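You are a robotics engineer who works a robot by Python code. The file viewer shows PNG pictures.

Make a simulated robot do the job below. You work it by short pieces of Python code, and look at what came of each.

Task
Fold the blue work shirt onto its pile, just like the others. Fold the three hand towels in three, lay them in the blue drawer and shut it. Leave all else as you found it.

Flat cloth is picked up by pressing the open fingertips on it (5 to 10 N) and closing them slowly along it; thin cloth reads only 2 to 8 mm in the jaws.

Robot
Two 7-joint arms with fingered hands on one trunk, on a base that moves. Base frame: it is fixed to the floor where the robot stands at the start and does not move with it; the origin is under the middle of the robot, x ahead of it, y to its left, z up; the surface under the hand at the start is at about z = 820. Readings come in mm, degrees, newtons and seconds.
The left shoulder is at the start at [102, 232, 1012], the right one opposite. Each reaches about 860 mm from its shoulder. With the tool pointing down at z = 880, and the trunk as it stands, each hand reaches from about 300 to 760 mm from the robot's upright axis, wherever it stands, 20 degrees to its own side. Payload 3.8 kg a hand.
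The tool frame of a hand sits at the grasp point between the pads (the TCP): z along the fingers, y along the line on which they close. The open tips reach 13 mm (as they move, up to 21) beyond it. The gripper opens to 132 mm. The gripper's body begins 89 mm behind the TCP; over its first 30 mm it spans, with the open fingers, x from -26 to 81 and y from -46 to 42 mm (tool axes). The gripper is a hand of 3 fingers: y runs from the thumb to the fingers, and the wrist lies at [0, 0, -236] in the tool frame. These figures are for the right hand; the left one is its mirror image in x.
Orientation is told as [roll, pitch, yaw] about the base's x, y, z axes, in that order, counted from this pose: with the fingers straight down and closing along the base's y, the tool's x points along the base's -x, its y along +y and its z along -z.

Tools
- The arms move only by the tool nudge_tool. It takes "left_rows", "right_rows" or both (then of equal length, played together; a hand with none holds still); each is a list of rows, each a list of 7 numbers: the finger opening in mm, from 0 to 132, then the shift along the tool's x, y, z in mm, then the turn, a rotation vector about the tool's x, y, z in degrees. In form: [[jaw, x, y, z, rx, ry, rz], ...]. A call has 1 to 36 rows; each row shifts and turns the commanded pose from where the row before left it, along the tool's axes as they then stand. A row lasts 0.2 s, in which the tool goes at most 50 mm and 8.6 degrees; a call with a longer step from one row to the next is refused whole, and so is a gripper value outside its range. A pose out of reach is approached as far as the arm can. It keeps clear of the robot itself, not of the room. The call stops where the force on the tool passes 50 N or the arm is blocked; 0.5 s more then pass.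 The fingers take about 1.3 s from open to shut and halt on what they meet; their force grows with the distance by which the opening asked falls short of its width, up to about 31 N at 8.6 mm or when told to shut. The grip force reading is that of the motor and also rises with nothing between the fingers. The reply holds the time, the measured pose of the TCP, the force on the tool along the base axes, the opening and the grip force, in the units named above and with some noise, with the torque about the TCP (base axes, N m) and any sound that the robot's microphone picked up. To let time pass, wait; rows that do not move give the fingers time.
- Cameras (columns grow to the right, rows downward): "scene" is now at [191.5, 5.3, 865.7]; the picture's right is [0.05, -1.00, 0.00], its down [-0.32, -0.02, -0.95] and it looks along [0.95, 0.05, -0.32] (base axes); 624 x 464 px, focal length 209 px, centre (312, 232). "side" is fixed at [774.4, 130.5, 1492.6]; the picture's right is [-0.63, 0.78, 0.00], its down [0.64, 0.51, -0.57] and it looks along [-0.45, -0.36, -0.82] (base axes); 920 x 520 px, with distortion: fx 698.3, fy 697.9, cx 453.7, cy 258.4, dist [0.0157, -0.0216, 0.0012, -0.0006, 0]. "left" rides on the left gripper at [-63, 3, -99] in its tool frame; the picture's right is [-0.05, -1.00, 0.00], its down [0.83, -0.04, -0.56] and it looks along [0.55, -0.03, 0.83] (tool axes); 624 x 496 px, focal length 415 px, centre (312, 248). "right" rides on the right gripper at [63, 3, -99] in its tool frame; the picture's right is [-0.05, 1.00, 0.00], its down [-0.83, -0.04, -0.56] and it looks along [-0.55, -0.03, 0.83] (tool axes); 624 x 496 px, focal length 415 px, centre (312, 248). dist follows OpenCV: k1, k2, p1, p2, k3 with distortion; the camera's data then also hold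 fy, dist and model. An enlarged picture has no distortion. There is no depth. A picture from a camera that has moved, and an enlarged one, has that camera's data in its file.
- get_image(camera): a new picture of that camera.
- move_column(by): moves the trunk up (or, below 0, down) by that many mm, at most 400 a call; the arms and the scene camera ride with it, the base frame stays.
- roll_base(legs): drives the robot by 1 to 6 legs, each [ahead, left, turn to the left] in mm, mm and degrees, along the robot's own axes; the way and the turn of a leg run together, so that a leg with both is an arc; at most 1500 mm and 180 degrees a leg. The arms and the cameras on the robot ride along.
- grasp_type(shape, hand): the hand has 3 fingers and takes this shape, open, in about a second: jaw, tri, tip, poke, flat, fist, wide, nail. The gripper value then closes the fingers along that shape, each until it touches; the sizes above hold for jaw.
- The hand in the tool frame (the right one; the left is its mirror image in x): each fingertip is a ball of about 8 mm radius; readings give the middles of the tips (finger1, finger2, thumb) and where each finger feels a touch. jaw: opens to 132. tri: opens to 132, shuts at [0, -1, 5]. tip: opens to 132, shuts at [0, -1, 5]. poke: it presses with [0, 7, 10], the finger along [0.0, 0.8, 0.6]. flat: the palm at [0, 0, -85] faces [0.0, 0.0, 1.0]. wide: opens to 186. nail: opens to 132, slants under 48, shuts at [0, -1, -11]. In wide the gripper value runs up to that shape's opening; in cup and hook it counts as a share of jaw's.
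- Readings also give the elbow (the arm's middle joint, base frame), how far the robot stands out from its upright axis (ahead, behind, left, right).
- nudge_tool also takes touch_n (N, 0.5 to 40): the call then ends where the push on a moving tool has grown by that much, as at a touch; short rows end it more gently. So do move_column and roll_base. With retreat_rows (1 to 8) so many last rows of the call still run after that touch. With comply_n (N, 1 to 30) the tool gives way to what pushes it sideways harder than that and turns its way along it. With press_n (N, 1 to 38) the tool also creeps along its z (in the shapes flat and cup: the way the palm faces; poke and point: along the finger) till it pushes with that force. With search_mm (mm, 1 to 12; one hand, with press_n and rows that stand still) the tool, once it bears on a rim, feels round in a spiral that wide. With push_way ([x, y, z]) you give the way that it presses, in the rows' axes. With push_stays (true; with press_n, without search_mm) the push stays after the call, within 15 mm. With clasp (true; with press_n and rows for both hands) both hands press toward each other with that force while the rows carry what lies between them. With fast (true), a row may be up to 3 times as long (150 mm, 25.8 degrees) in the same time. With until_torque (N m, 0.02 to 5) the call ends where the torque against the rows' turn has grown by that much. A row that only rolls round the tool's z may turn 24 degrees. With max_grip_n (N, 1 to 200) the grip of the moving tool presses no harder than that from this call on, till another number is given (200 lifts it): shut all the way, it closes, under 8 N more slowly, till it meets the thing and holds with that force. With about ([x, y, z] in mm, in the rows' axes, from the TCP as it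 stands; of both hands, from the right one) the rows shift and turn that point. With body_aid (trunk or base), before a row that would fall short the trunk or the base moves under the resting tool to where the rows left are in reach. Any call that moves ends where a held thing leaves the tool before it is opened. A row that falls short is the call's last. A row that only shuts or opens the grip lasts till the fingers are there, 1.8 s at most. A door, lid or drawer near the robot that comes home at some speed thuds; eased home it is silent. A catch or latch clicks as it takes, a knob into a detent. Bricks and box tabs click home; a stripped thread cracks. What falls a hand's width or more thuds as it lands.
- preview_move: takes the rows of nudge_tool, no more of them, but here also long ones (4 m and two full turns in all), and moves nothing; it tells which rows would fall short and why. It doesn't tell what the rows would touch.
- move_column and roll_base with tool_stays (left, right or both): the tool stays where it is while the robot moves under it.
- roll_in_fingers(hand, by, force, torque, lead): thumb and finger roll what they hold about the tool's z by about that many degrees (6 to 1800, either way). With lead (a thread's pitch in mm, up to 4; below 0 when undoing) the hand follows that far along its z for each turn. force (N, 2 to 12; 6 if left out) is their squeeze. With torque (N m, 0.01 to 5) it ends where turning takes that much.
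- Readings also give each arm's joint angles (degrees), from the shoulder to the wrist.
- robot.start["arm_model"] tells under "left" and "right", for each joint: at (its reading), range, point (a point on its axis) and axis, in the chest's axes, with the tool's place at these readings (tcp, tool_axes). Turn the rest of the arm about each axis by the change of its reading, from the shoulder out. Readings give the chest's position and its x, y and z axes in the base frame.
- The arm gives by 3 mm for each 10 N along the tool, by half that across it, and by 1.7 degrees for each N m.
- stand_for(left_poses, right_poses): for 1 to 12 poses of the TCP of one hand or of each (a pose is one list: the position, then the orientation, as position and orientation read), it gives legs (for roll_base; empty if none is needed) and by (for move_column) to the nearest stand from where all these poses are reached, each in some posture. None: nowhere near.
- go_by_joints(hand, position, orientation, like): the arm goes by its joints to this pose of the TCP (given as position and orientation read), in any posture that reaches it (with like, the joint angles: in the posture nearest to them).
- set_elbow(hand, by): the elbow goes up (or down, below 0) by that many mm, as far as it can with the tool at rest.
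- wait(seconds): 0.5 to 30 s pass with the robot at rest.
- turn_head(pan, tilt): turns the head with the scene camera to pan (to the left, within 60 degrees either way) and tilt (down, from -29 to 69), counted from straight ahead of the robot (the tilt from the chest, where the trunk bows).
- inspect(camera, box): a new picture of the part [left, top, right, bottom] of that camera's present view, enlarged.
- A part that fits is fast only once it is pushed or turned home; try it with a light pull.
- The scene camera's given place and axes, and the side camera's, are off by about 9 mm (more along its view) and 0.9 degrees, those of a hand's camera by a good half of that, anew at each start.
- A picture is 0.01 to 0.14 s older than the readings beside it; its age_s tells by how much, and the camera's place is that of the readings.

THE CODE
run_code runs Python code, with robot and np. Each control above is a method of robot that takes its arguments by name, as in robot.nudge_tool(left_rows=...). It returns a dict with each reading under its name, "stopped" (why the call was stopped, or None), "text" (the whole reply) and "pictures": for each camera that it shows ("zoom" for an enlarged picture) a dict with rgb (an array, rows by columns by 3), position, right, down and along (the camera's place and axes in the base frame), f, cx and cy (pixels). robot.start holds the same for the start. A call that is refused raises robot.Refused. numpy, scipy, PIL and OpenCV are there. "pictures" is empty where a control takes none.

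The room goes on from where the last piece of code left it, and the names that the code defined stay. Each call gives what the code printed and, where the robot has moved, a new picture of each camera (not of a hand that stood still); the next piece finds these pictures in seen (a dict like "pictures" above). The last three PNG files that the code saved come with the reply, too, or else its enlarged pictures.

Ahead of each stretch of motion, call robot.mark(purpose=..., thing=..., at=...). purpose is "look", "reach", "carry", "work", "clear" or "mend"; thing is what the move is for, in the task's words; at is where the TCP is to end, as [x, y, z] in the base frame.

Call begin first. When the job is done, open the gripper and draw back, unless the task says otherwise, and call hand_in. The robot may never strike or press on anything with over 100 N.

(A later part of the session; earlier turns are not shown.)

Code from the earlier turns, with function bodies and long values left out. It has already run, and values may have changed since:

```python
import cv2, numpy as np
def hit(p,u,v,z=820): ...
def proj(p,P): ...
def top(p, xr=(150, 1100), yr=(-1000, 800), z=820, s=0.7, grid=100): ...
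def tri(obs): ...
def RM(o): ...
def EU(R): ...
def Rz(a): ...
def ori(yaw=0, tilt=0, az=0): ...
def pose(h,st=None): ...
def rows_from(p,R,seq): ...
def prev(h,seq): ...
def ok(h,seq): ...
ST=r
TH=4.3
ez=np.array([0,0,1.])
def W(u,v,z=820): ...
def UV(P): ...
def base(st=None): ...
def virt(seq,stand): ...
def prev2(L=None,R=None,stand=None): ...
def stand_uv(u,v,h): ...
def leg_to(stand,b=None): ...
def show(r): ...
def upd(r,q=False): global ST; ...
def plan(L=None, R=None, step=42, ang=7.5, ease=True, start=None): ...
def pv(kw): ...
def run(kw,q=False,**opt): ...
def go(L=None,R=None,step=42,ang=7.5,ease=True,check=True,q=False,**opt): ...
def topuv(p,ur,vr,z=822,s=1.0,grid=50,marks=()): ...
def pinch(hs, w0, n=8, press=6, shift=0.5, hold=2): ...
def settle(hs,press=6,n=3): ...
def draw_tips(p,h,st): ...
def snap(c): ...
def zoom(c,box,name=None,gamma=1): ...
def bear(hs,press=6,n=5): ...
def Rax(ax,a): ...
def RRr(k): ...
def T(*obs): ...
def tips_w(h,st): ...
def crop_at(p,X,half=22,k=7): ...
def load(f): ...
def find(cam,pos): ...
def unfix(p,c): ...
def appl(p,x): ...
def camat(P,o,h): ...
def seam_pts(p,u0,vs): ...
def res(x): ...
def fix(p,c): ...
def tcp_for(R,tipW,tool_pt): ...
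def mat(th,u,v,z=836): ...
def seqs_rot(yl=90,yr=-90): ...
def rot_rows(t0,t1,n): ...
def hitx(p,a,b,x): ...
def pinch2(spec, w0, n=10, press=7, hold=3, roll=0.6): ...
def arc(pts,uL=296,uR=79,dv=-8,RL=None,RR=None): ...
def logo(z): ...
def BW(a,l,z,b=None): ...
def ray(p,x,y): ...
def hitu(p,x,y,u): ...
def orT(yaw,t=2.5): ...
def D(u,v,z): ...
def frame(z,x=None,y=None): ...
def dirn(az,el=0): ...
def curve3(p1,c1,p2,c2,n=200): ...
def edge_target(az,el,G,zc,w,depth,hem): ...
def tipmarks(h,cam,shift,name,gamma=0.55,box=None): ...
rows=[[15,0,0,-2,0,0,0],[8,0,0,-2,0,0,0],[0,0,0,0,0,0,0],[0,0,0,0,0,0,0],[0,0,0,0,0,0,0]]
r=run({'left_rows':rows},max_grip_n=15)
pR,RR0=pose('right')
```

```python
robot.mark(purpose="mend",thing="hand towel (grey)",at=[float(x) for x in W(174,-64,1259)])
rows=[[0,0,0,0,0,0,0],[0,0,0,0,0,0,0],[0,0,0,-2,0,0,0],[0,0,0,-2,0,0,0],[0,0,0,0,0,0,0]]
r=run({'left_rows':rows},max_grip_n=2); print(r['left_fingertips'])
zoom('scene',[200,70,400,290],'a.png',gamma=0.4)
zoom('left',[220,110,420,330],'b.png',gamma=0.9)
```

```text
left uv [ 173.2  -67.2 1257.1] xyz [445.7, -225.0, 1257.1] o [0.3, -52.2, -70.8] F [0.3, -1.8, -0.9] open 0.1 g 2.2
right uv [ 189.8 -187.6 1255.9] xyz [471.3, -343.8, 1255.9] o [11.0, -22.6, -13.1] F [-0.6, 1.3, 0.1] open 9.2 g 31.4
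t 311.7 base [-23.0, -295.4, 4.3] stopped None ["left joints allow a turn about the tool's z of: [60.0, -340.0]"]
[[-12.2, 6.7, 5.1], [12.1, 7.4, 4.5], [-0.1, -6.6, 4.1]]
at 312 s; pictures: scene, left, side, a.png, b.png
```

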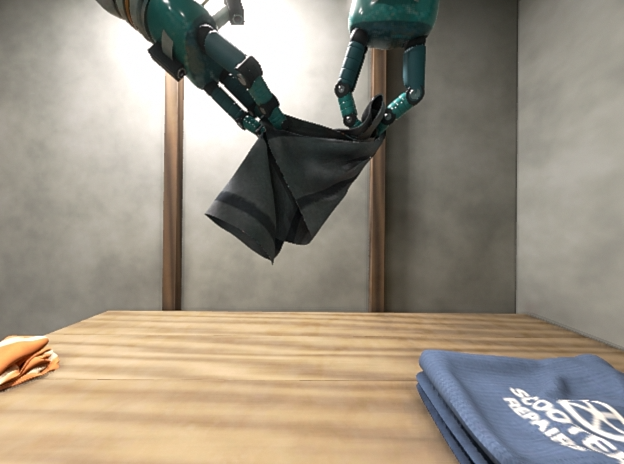

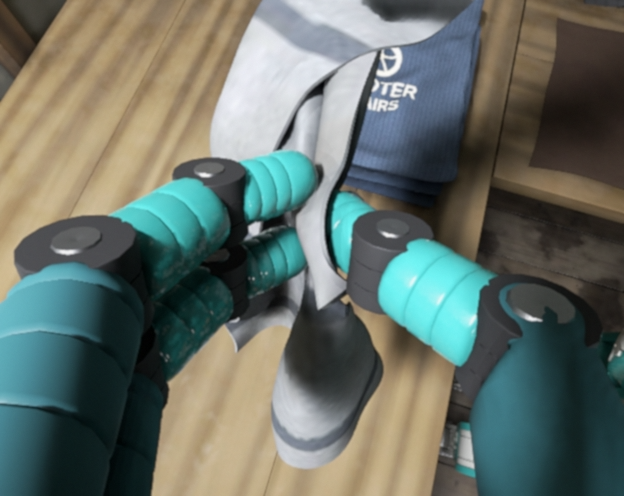

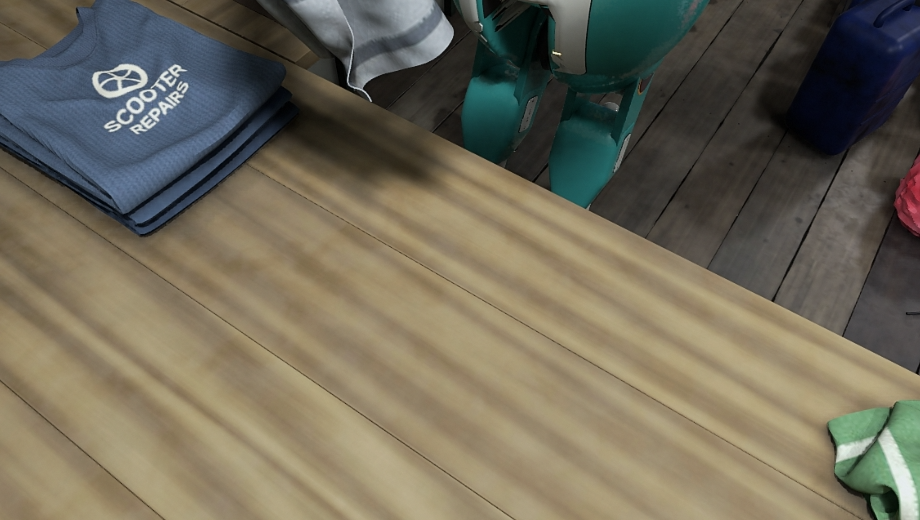

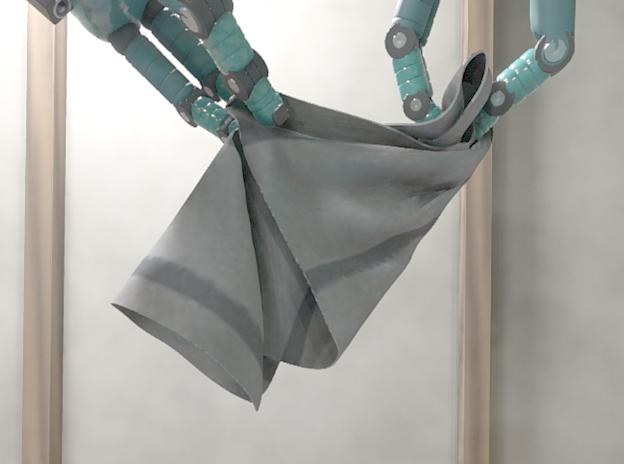

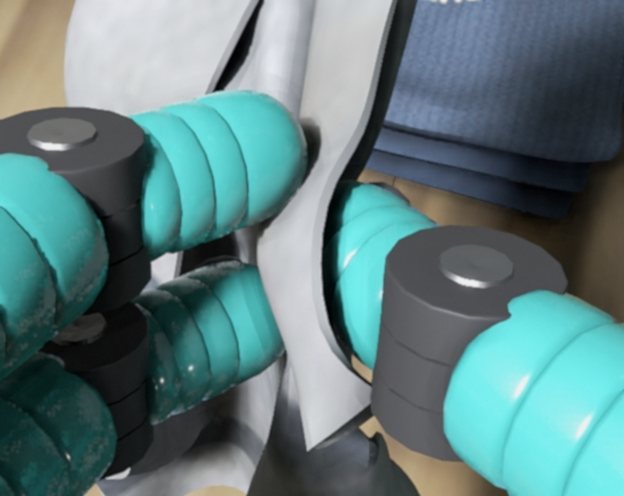

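```python
r=run({'left_rows':[[0,0,0,2,0,0,0],[0,0,0,0,0,0,0]]},max_grip_n=15,q=True)
robot.mark(purpose="clear",thing="hand towel (grey)",at=[float(x) for x in W(170,-290,1200)])
run({'right_rows':[[25,0,0,0,0,0,0],[45,0,0,0,0,0,0],[55,0,0,0,0,0,0]]},q=True)
RLv=ori(TH-90,14,TH+10)
RRm=frame(dirn(55,-45),x=D(0,0.3,1))
robot.mark(purpose="work",thing="hand towel (grey)",at=[float(x) for x in W(175,-60,1290)])
L=[(W(175,-64,1275),frame(dirn(-70,-60),x=D(0,1,-0.5)),0),(W(175,-60,1290),RLv,0)]
R_=[(W(186,-215,1285),RR0,55),(W(175,-275,1270),ori(TH-45,25,TH+30),50)]
go(L=L,R=R_,step=30)
print(ST['left_fingertips'])
zoom('scene',[140,40,420,464],'a.png',gamma=0.45)
zoom('left',[0,0,624,496],'b.png',gamma=0.9)
```

```text
left uv [ 175.   -62.1 1288.4] xyz [447.2, -219.8, 1288.4] o [13.3, 2.4, -85.9] F [0.1, 0.4, -1.0] open 0.1 g 15.1
right uv [ 175.2 -276.2 1268.9] xyz [463.4, -433.3, 1268.9] o [23.9, -6.2, -42.0] F [-0.2, 0.0, 0.3] open 50.4 g 0.0
t 319.5 base [-23.0, -295.4, 4.3] stopped None ["left joints allow a turn about the tool's z of: [50.0, -320.0]", "right joints allow a turn about the tool's z of: [160.0, -180.0]"]
[[-12.5, 4.1, 3.9], [12.0, 6.3, 4.3], [0.2, -4.0, 2.1]]
at 320 s; pictures: scene, right, left, side, a.png, b.png
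```

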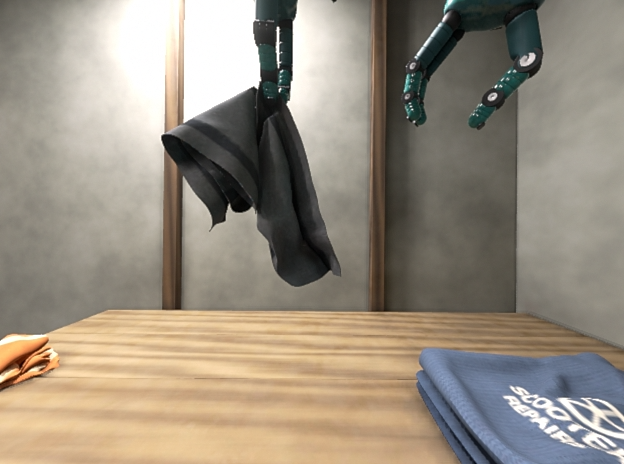

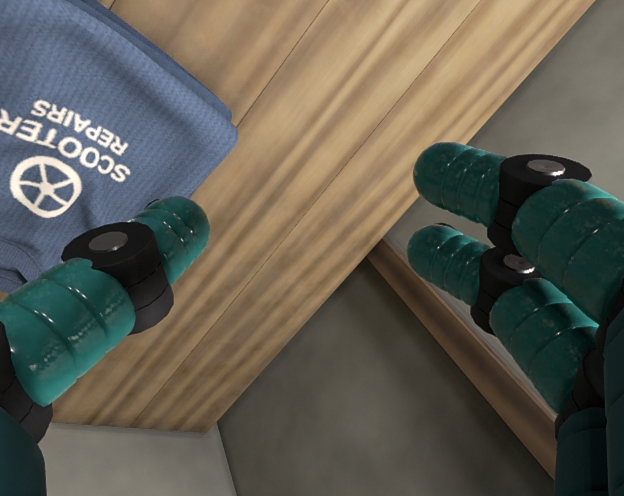

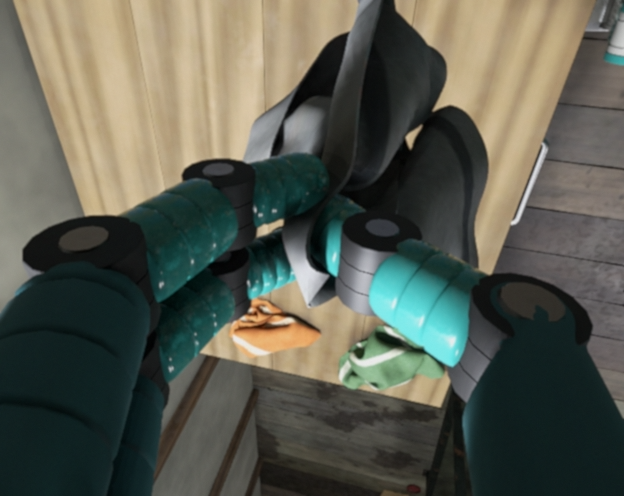

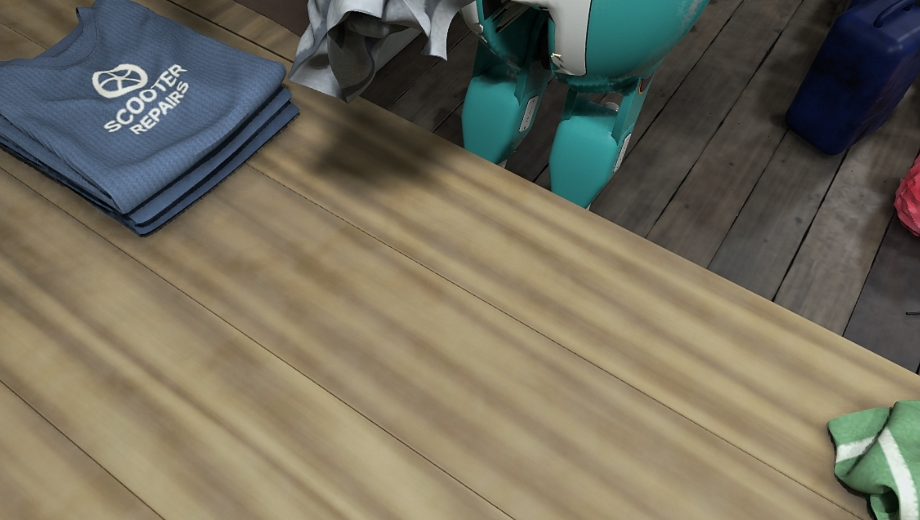

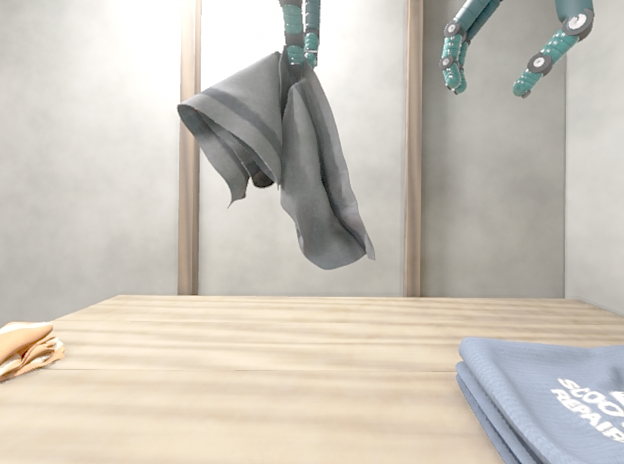

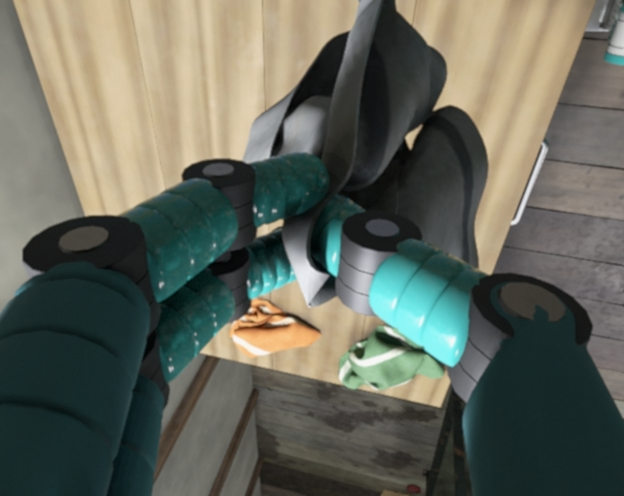

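```python
RRh=frame(dirn(72,-8),x=ez)
P=W(150,-250,1088)
robot.mark(purpose="reach",thing="hand towel (grey)",at=[float(x) for x in W(180,-135,1085)])
go(R=[(W(160,-285,1170),frame(dirn(65,-40),x=D(0,0.3,1)),36),(P,RRh,30)])
r1=zoom('right',[0,0,624,496],'a.png',gamma=0.55)
h2=zoom('scene',[240,180,400,300],'b.png',gamma=0.45)
d2=zoom('side',[270,0,470,115],'c.png',gamma=0.8)
```

```text
left uv [ 174.8  -62.2 1288.7] xyz [447.0, -219.9, 1288.7] o [13.4, 2.4, -85.9] F [0.1, 0.3, -1.5] open 0.1 g 15.1
right uv [ 150.  -249.1 1088.5] xyz [436.3, -408.1, 1088.5] o [1.4, 82.1, -102.2] F [0.6, -0.2, 0.3] open 29.3 g 0.0
t 323.1 base [-23.0, -295.4, 4.3] stopped None ["right joints allow a turn about the tool's z of: [160.0, -220.0]"]
at 323 s; pictures: scene, right, side, a.png, b.png, c.png
```

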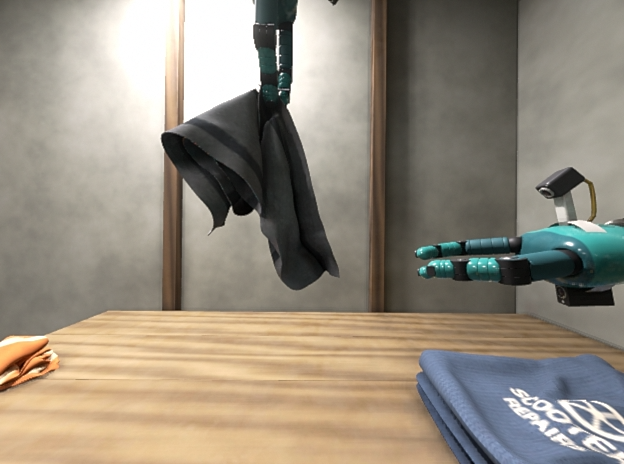

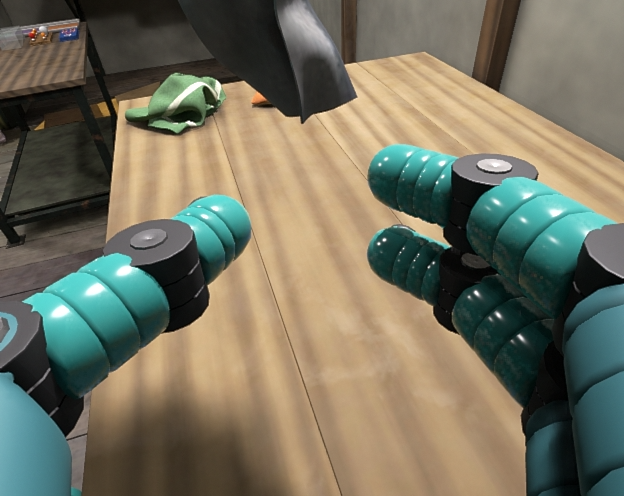

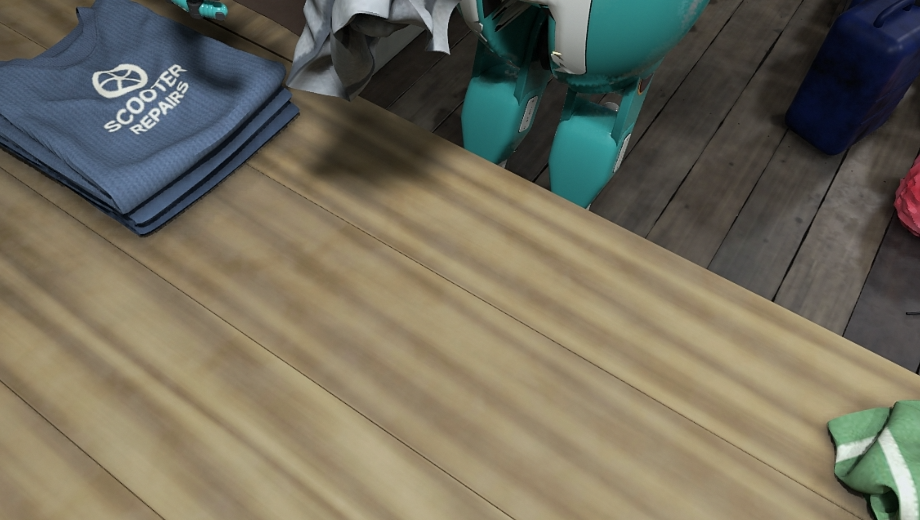

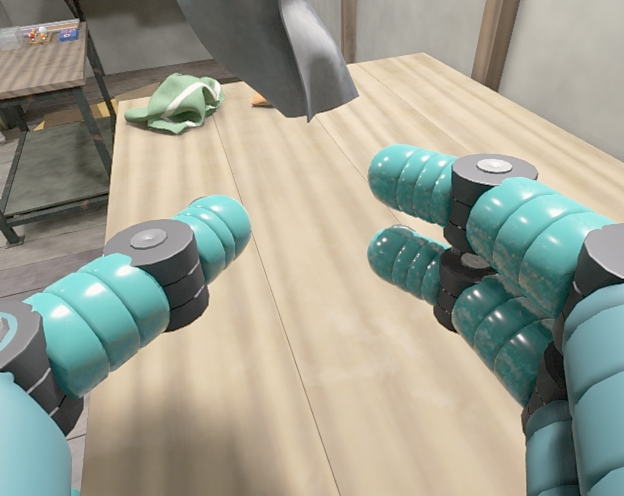

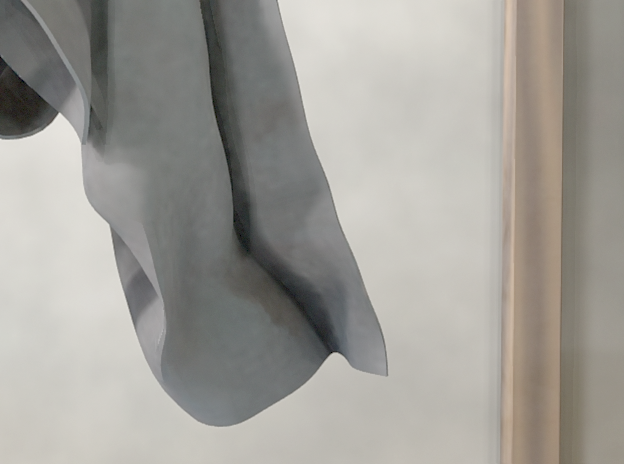

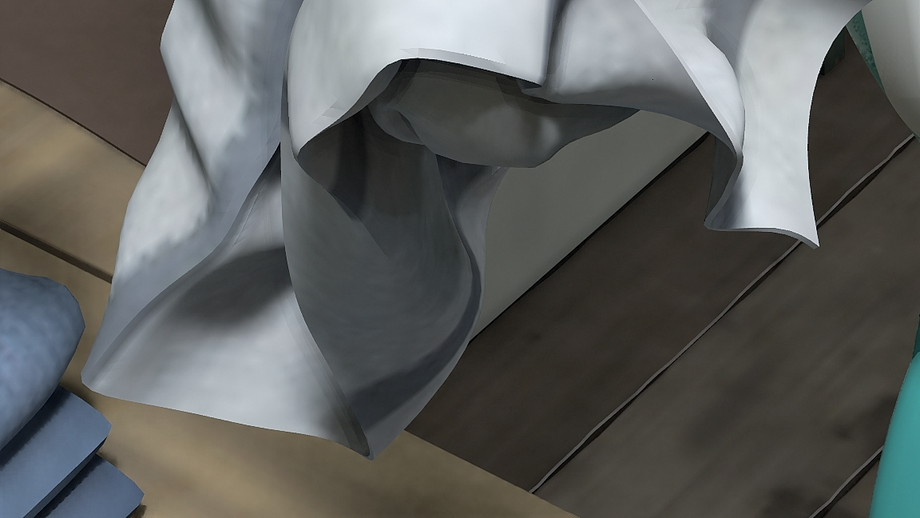

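```python
r2=zoom('right',[220,0,400,144],'a.png',gamma=0.55)
h2=zoom('scene',[280,215,370,295],'b.png',gamma=0.45)
print(T((r1,308,122),(zoom('scene',[240,180,400,300],'x.png'),387,376)))
```

```text
(array([ 179.7, -145.3, 1067. ]), array([1.7, 1.7]))
at 323 s; pictures: a.png, b.png, x.png
```

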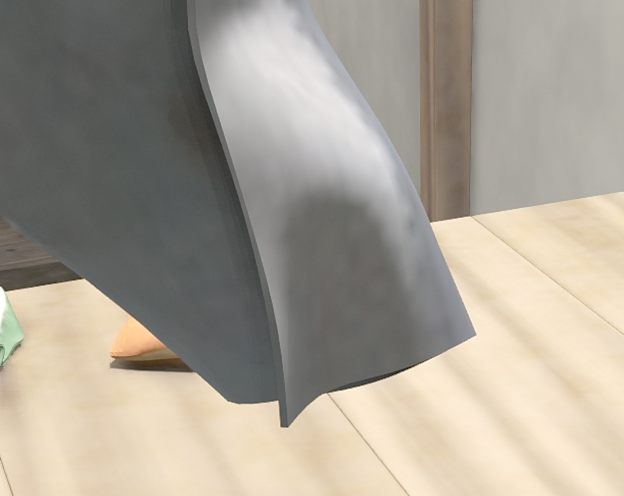

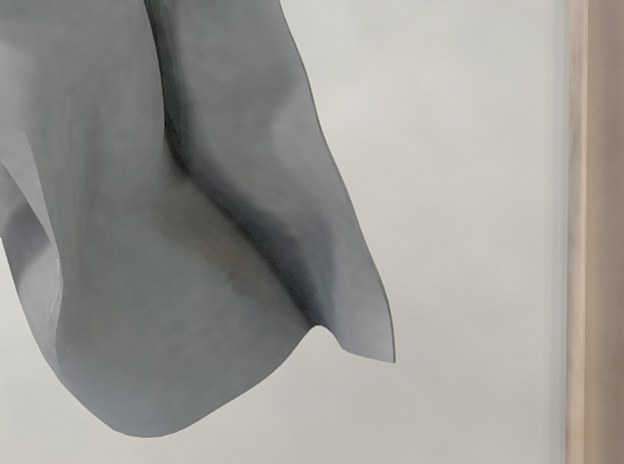

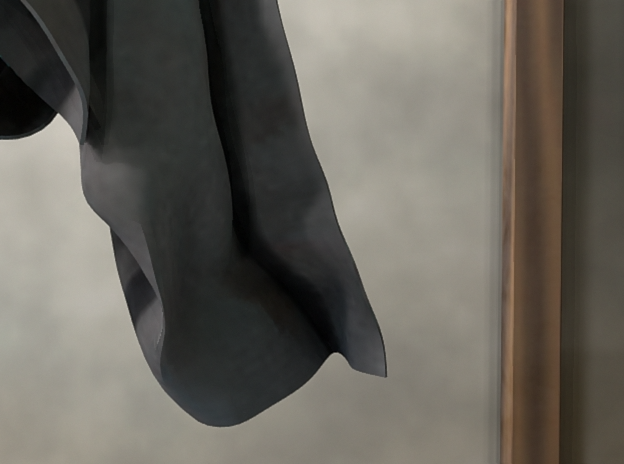

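```python
np.set_printoptions(suppress=True)
print(curve3(r2,[(284,427),(277,340),(257,260),(228,160),(200,70),(192,10)],h2,[(395,362),(392,320),(380,270),(350,200),(320,125),(305,70),(278,0)]))
print(T((r2,475,335),(h2,318,325)), T((r2,325,395),(h2,343,349)), T((r2,235,403),(h2,145,437)))
```

```text
[[ 176.5 -145.3 1068.     0.1]
 [ 176.8 -143.9 1079.7    0.1]
 [ 175.7 -141.  1089.5    0.1]
 [ 174.2 -136.1 1100.9    0.1]
 [ 172.6 -132.3 1110.7    0.1]
 [ 172.9 -129.8 1117.     0. ]]
(array([ 211.3, -130.5, 1068.5]), array([1.2, 1.2])) (array([ 185.9, -134.9, 1066.8]), array([0., 0.])) (array([ 183. ,  -90.1, 1048.2]), array([0.1, 0.1]))
at 323 s; pictures: none, as the robot has not moved
```

```python
Rr=frame(dirn(58,-12),x=ez)
c=W(188,-131,1086)
go(R=[(c-70*Rr[:,2],Rr,26),(c-35*Rr[:,2],Rr,26),(c,Rr,26)],step=20,q=True)
r2=zoom('right',[120,40,520,360],'a.png',gamma=0.55)
h2=zoom('scene',[270,205,410,310],'b.png',gamma=0.45)
```

```text
at 325 s; pictures: scene, right, side, a.png, b.png
```

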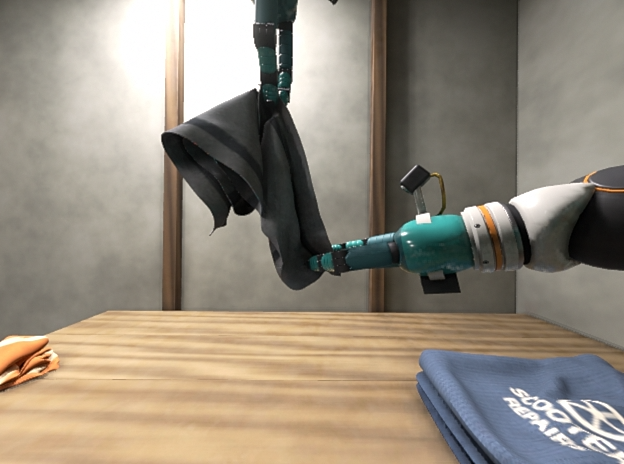

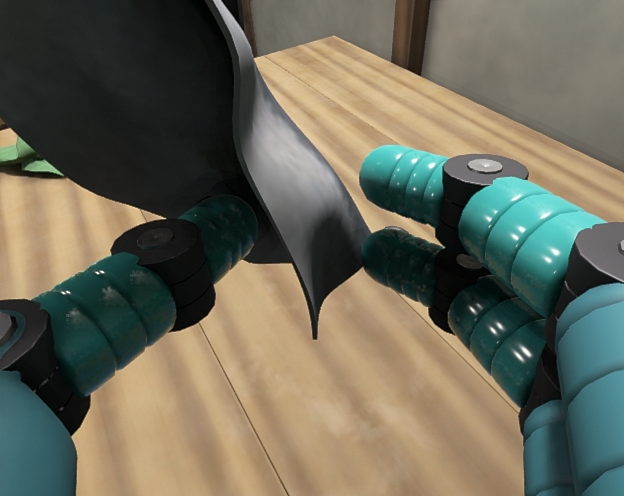

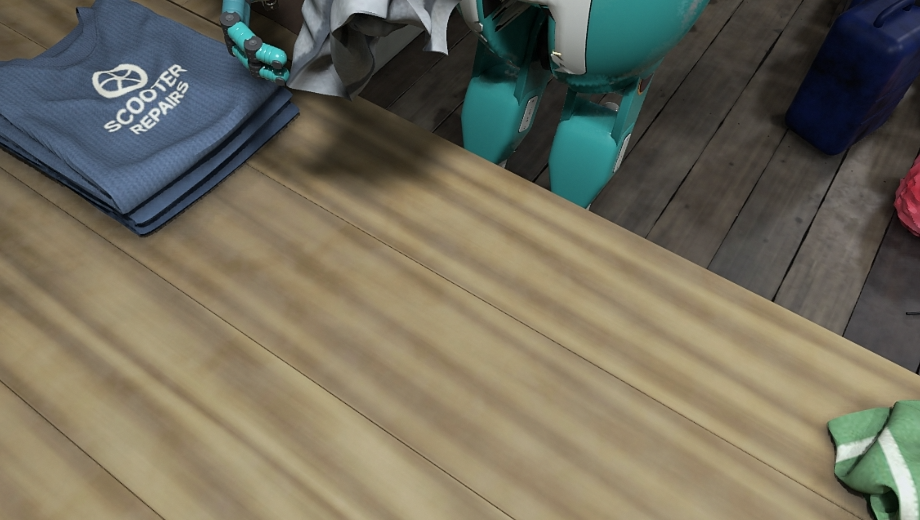

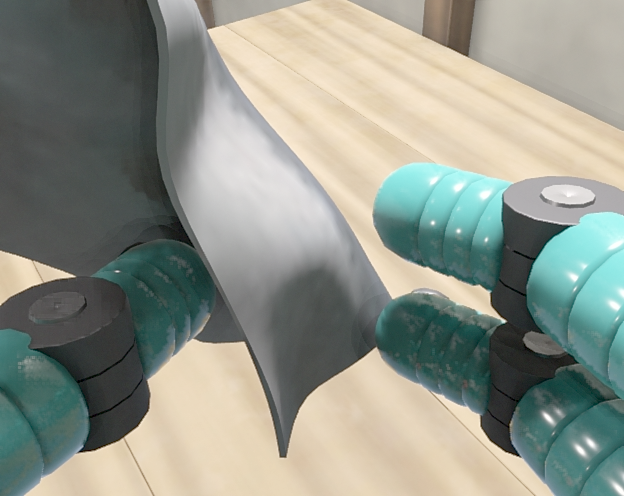

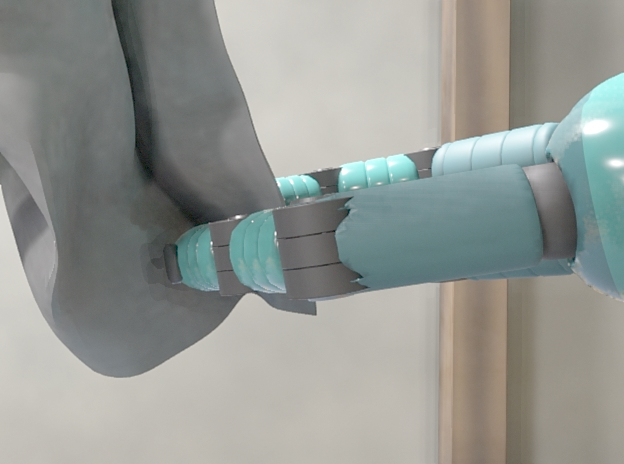

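```python
rows=[[18,0,-1,-2,0,0,0],[10,0,-1,-1,0,0,0],[0,0,0,0,0,0,0],[0,0,0,0,0,0,0],[0,0,0,0,0,0,0]]
r=run({'right_rows':rows},max_grip_n=12); print(r['right_fingertips'])
r2=zoom('right',[120,40,520,360],'a.png',gamma=0.55)
h2=zoom('scene',[270,205,410,310],'b.png',gamma=0.45)
```

```text
left uv [ 176.1  -61.6 1288.7] xyz [448.2, -219.2, 1288.7] o [13.4, 2.4, -85.9] F [0.1, -0.2, -1.1] open 0.1 g 14.6
right uv [ 184.5 -133.  1087.9] xyz [462.0, -289.8, 1087.9] o [-0.5, 78.2, -118.3] F [0.6, 0.1, 0.3] open 0.3 g 11.9
t 327.9 base [-23.0, -295.4, 4.3] stopped None ["right joints allow a turn about the tool's z of: [150.0, -250.0]"]
[[12.4, 3.5, 7.6], [-12.5, 5.5, 6.4], [-0.1, -7.3, 5.6]]
at 328 s; pictures: scene, right, side, a.png, b.png
```

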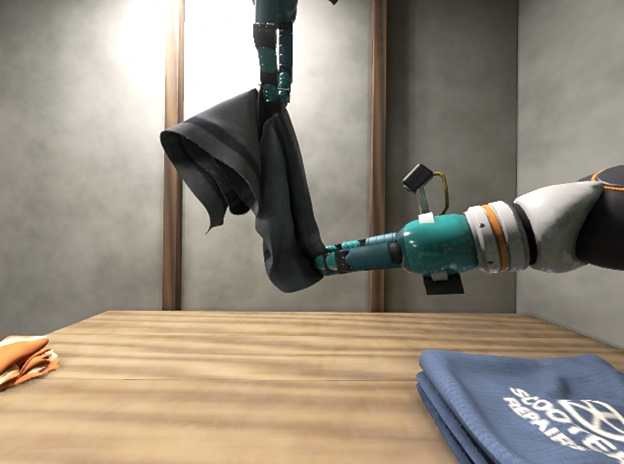

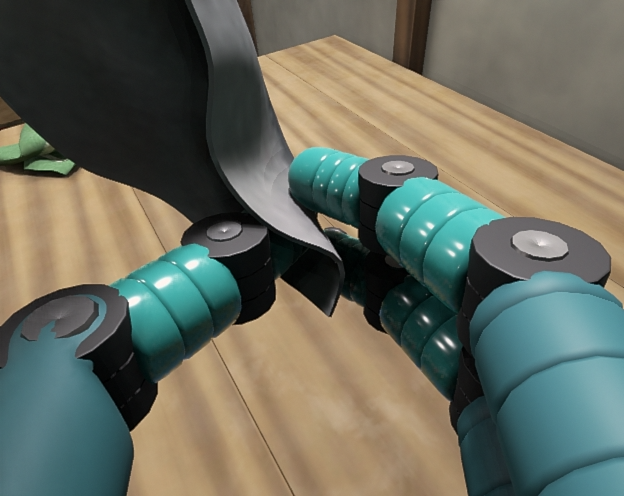

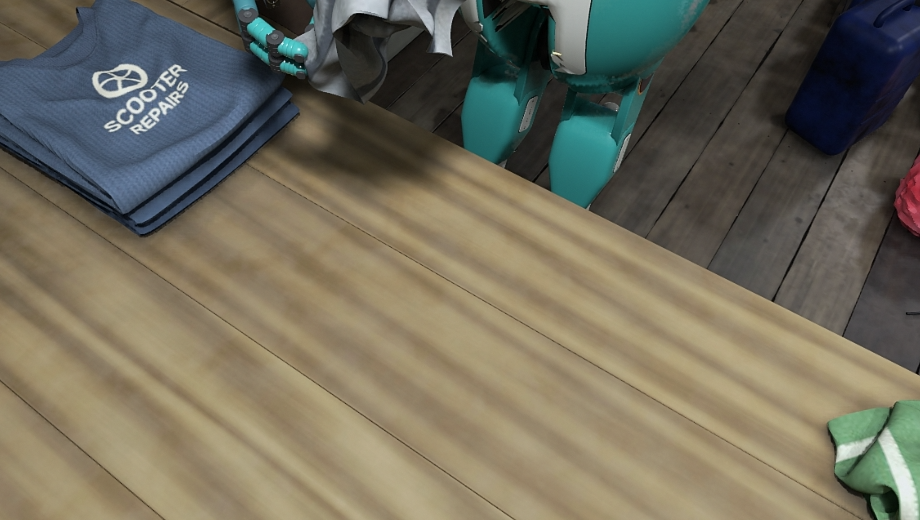

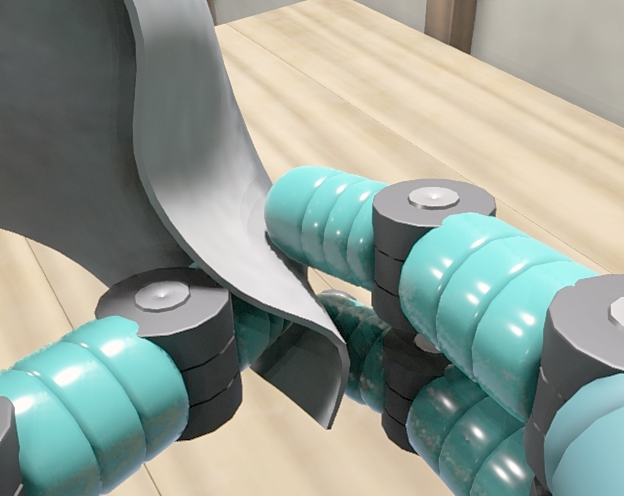

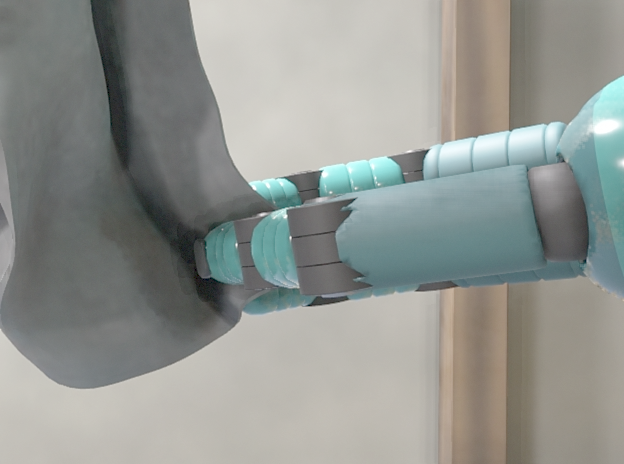

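```python
RRv=ori(TH-90,14,TH-10)
RLh=frame(dirn(-78,-14),x=-ez)
L=[(W(176,-35,1255),frame(dirn(-70,-65),x=D(0,1,-0.4)),0),(W(176,-28,1195),frame(dirn(-75,-45),x=D(0,0.5,-1)),0),(W(176,-60,1135),frame(dirn(-78,-26),x=-ez),0),(W(176,-104,1104),RLh,0)]
R_=[(W(184,-180,1130),frame(dirn(65,-28),x=ez),0),(W(182,-212,1195),frame(dirn(70,-45),x=D(0,0.5,1)),0),(W(180,-192,1262),frame(dirn(55,-63),x=D(0,1,0.4)),0),(W(180,-150,1300),RRv,0)]
for a,b in zip(L,R_): print(np.linalg.norm(a[0]-b[0]))
robot.mark(purpose="mend",thing="hand towel (grey)",at=[float(x) for x in L[-1][0]])
go(L=L,R=R_,step=30)
zoom('scene',[200,40,480,400],'a.png',gamma=0.45)
zoom('left',[0,0,624,496],'b.png',gamma=0.7)
```

```text
191.60897682519996
184.09780009549272
183.2184488527288
201.36533961930985
left uv [ 176.9 -102.2 1105. ] xyz [452.1, -259.6, 1105.0] o [0.6, -76.0, -74.1] F [-0.6, -0.6, -0.5] open 0.1 g 14.5
right uv [ 181.2 -150.2 1301.6] xyz [460.0, -307.2, 1301.6] o [13.8, -2.5, -85.9] F [-0.9, 0.1, -0.2] open 0.3 g 12.0
t 331.4 base [-23.0, -295.4, 4.3] stopped None ["left joints allow a turn about the tool's z of: [50.0, -360.0]", "right joints allow a turn about the tool's z of: [140.0, -230.0]"]
at 332 s; pictures: scene, right, left, side, a.png, b.png
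```

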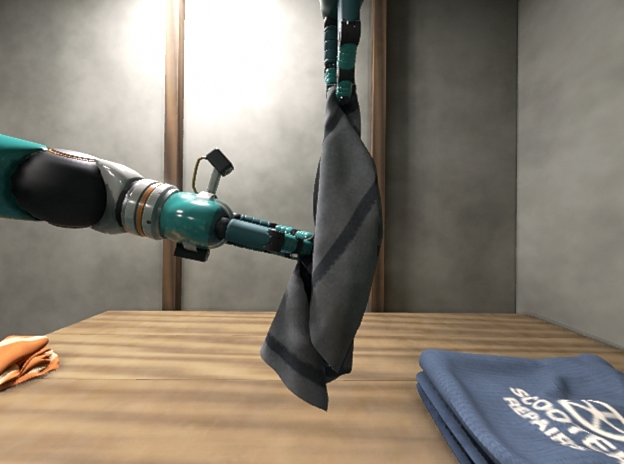

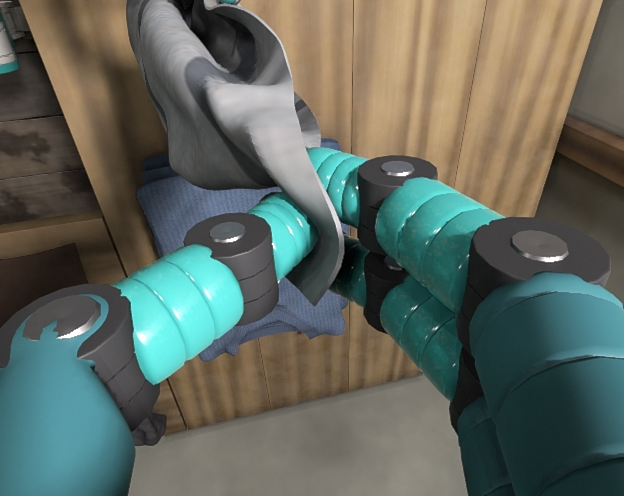

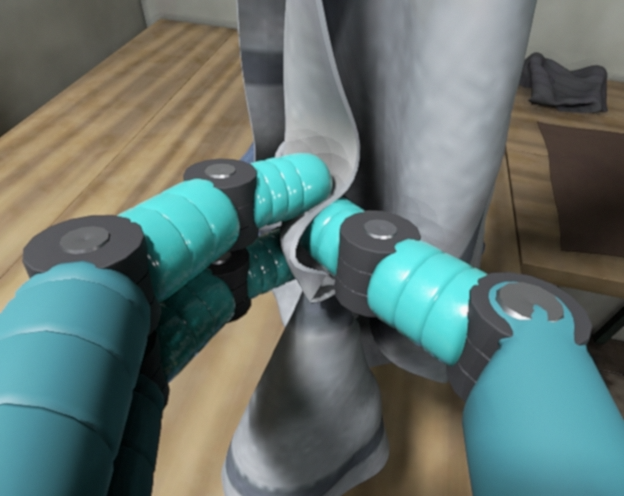

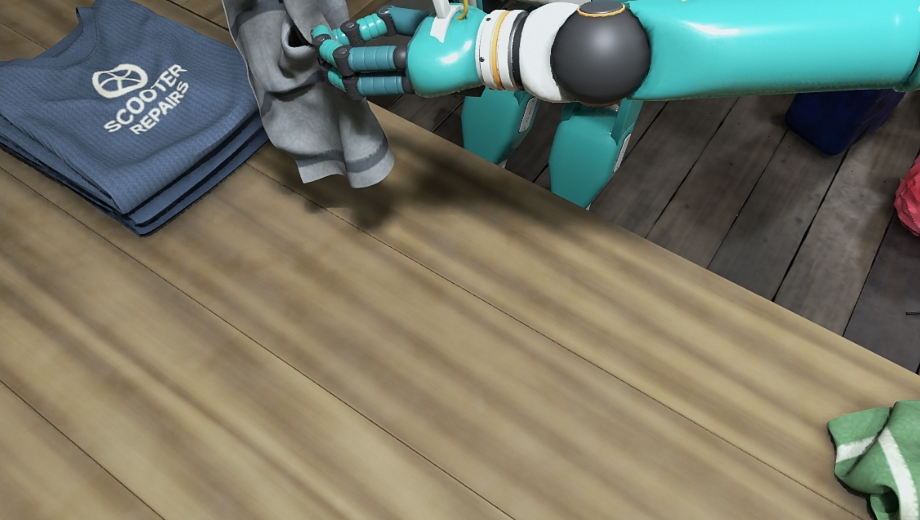

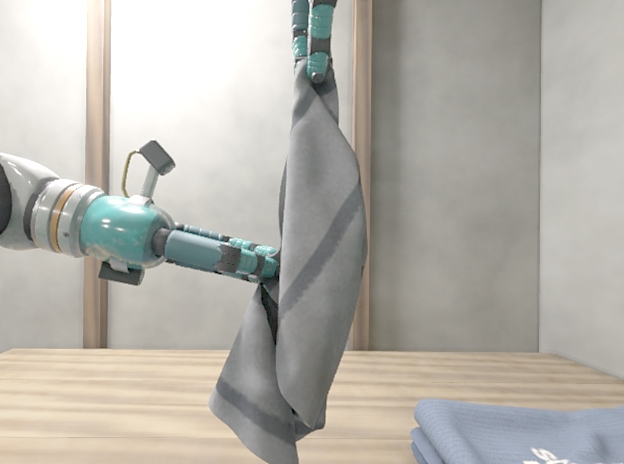

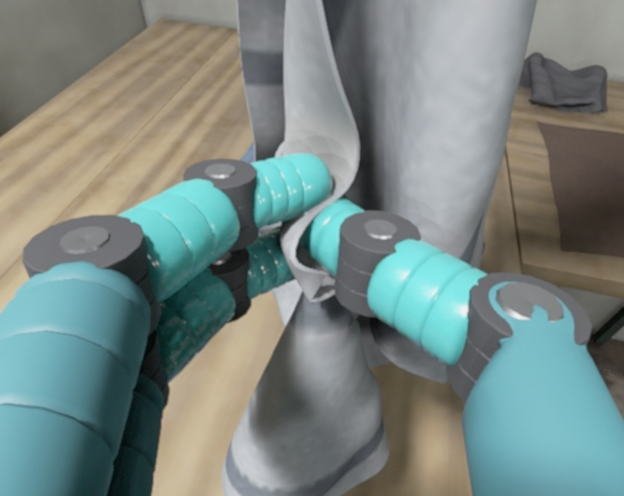

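```python
r=run({'left_rows':[[12,0,0,0,0,0,0],[22,0,0,0,0,0,0],[22,0,0,0,0,0,0],[22,0,0,0,0,0,0]]})
h2=zoom('scene',[200,150,440,440],'a.png',gamma=0.45)
l2=zoom('left',[0,0,624,496],'b.png',gamma=0.7)
d2=zoom('side',[210,0,470,200],'c.png',gamma=0.8)
```

```text
left uv [ 176.4 -102.6 1106.8] xyz [451.6, -260.1, 1106.8] o [0.5, -76.1, -73.9] F [0.5, 0.2, -0.1] open 21.4 g 0.1
right uv [ 180.9 -150.5 1301.7] xyz [459.7, -307.5, 1301.7] o [13.8, -2.5, -85.9] F [-0.3, 0.6, -1.2] open 0.3 g 11.4
t 334.6 base [-23.0, -295.4, 4.3] stopped None ["left joints allow a turn about the tool's z of: [50.0, -360.0]"]
at 335 s; pictures: scene, left, side, a.png, b.png, c.png
```

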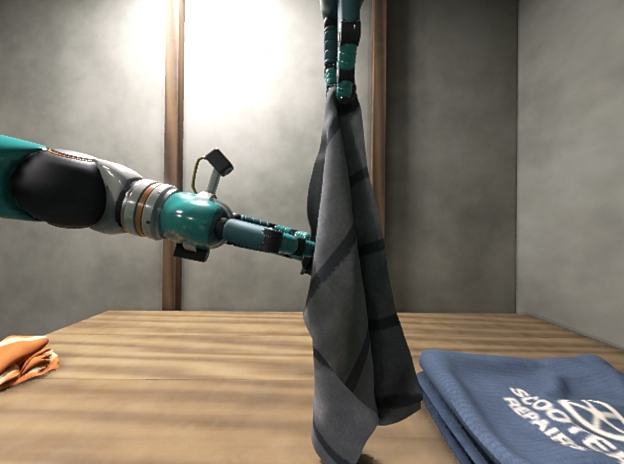

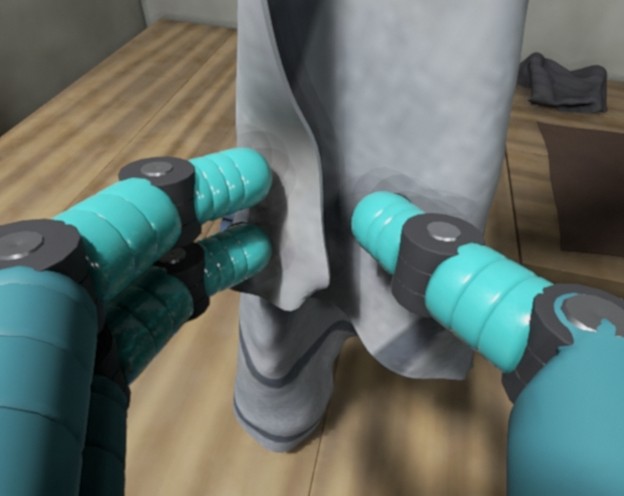

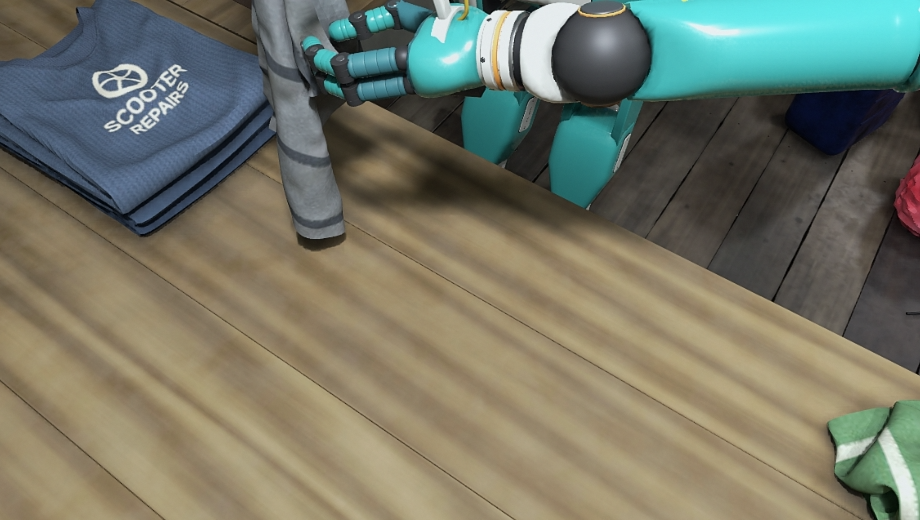

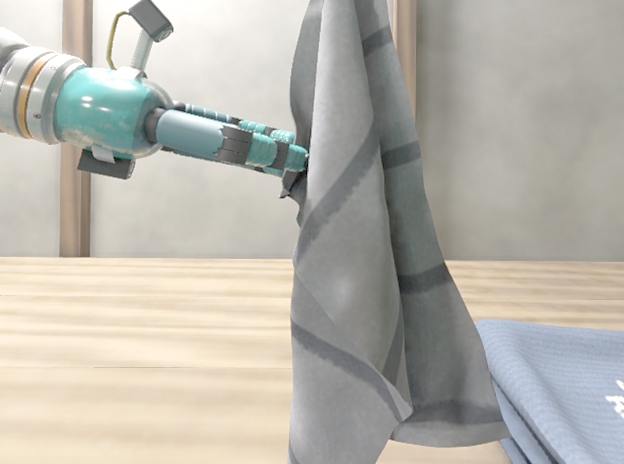

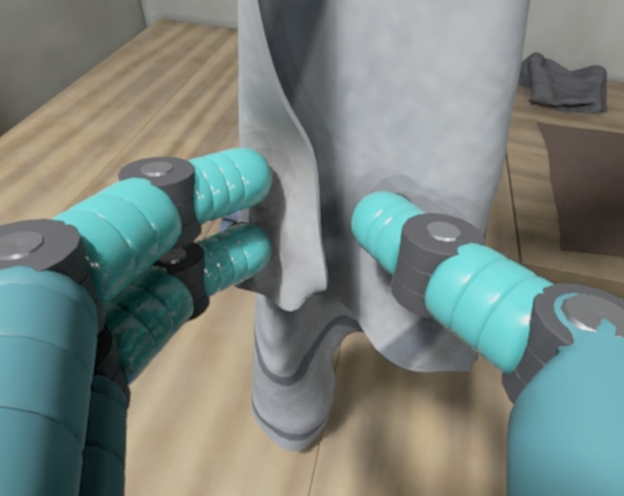

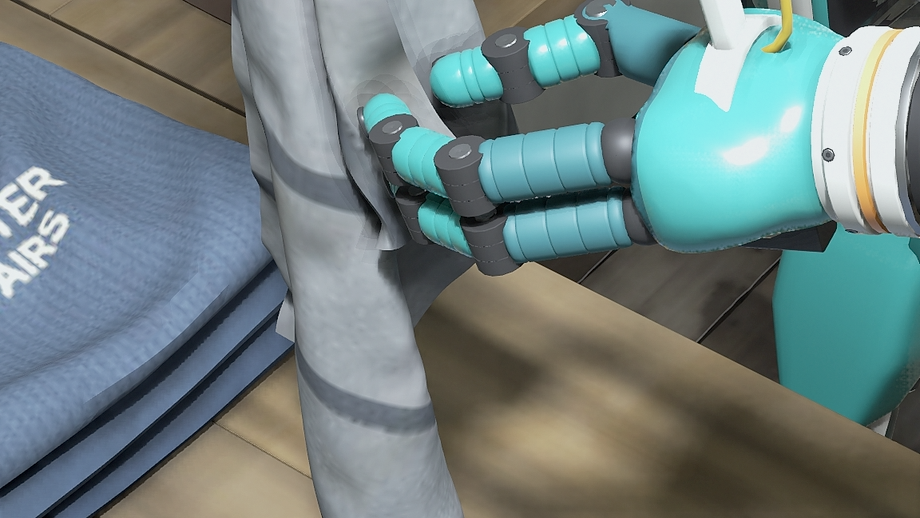

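```python
l3=zoom('left',[200,110,440,330],'a.png',gamma=0.9)
h3=zoom('scene',[275,215,345,295],'b.png',gamma=0.4)
d3=zoom('side',[285,15,385,110],'c.png',gamma=0.8)
def toT(h,uvz):
    p,R=pose(h); return np.round(R.T@(W(*uvz)-p),1)
x,e=T((l2,290,310),(h2,280,196)); print(x,e,toT('left',x))
```

```text
[ 179.7  -96.2 1071.9] [0.9 0.9] [35.2  4.5  3. ]
at 339 s; pictures: a.png, b.png, c.png
```

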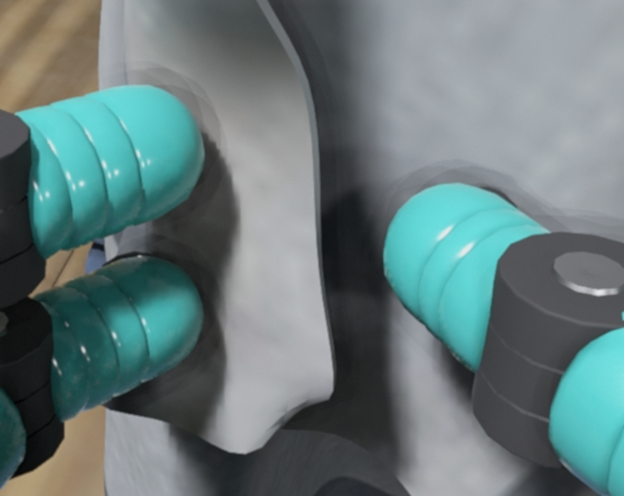

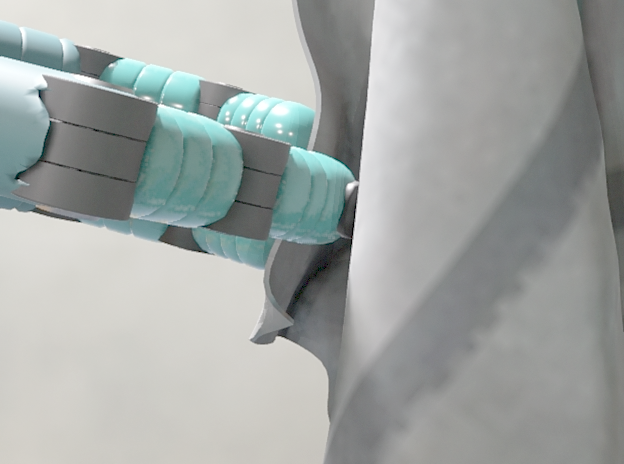

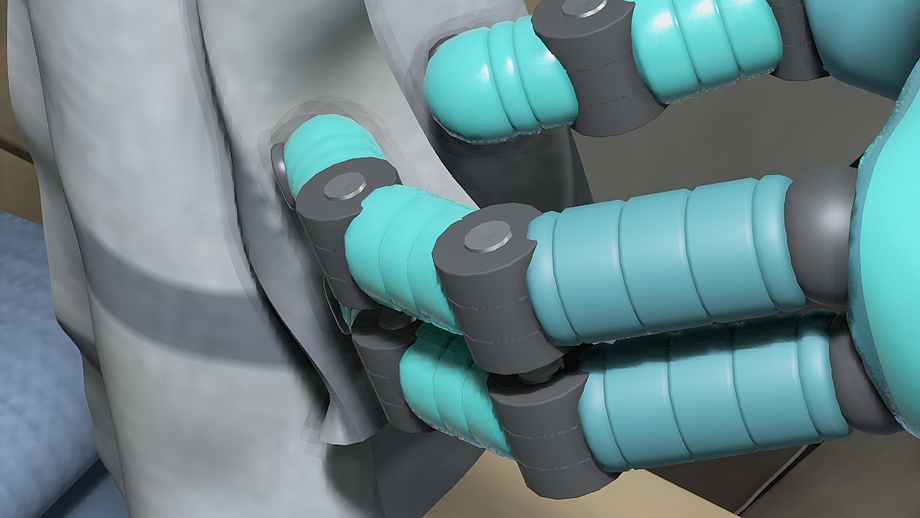

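```python
RRv2=ori(TH-135,14,TH-10)
RLh=frame(dirn(-62,-12),x=-ez)
robot.mark(purpose="reach",thing="hand towel (grey)",at=[float(x) for x in W(215,-120,1095)])
go(L=[(W(178,-70,1104),RLh,24)],R=[(W(180,-150,1305),RRv2,0)],step=20,ang=5)
l2=zoom('left',[120,20,520,340],'a.png',gamma=0.9)
h3=zoom('scene',[255,190,385,310],'b.png',gamma=0.4)
d3=zoom('side',[235,5,385,125],'c.png',gamma=0.8)
```

```text
left uv [ 177.2  -69.9 1100.9] xyz [449.9, -227.4, 1100.9] o [-0.2, -77.7, -57.8] F [0.3, -0.6, -0.6] open 22.2 g 0.0
right uv [ 179.2 -149.6 1303.5] xyz [457.9, -306.7, 1303.5] o [11.4, 7.9, -130.1] F [-0.3, 0.7, -0.9] open 0.3 g 12.0
t 341.3 base [-23.0, -295.4, 4.3] stopped None ["left joints allow a turn about the tool's z of: [70.0, -360.0]", "right joints allow a turn about the tool's z of: [90.0, -270.0]"]
at 342 s; pictures: scene, right, left, side, a.png, b.png, c.png
```

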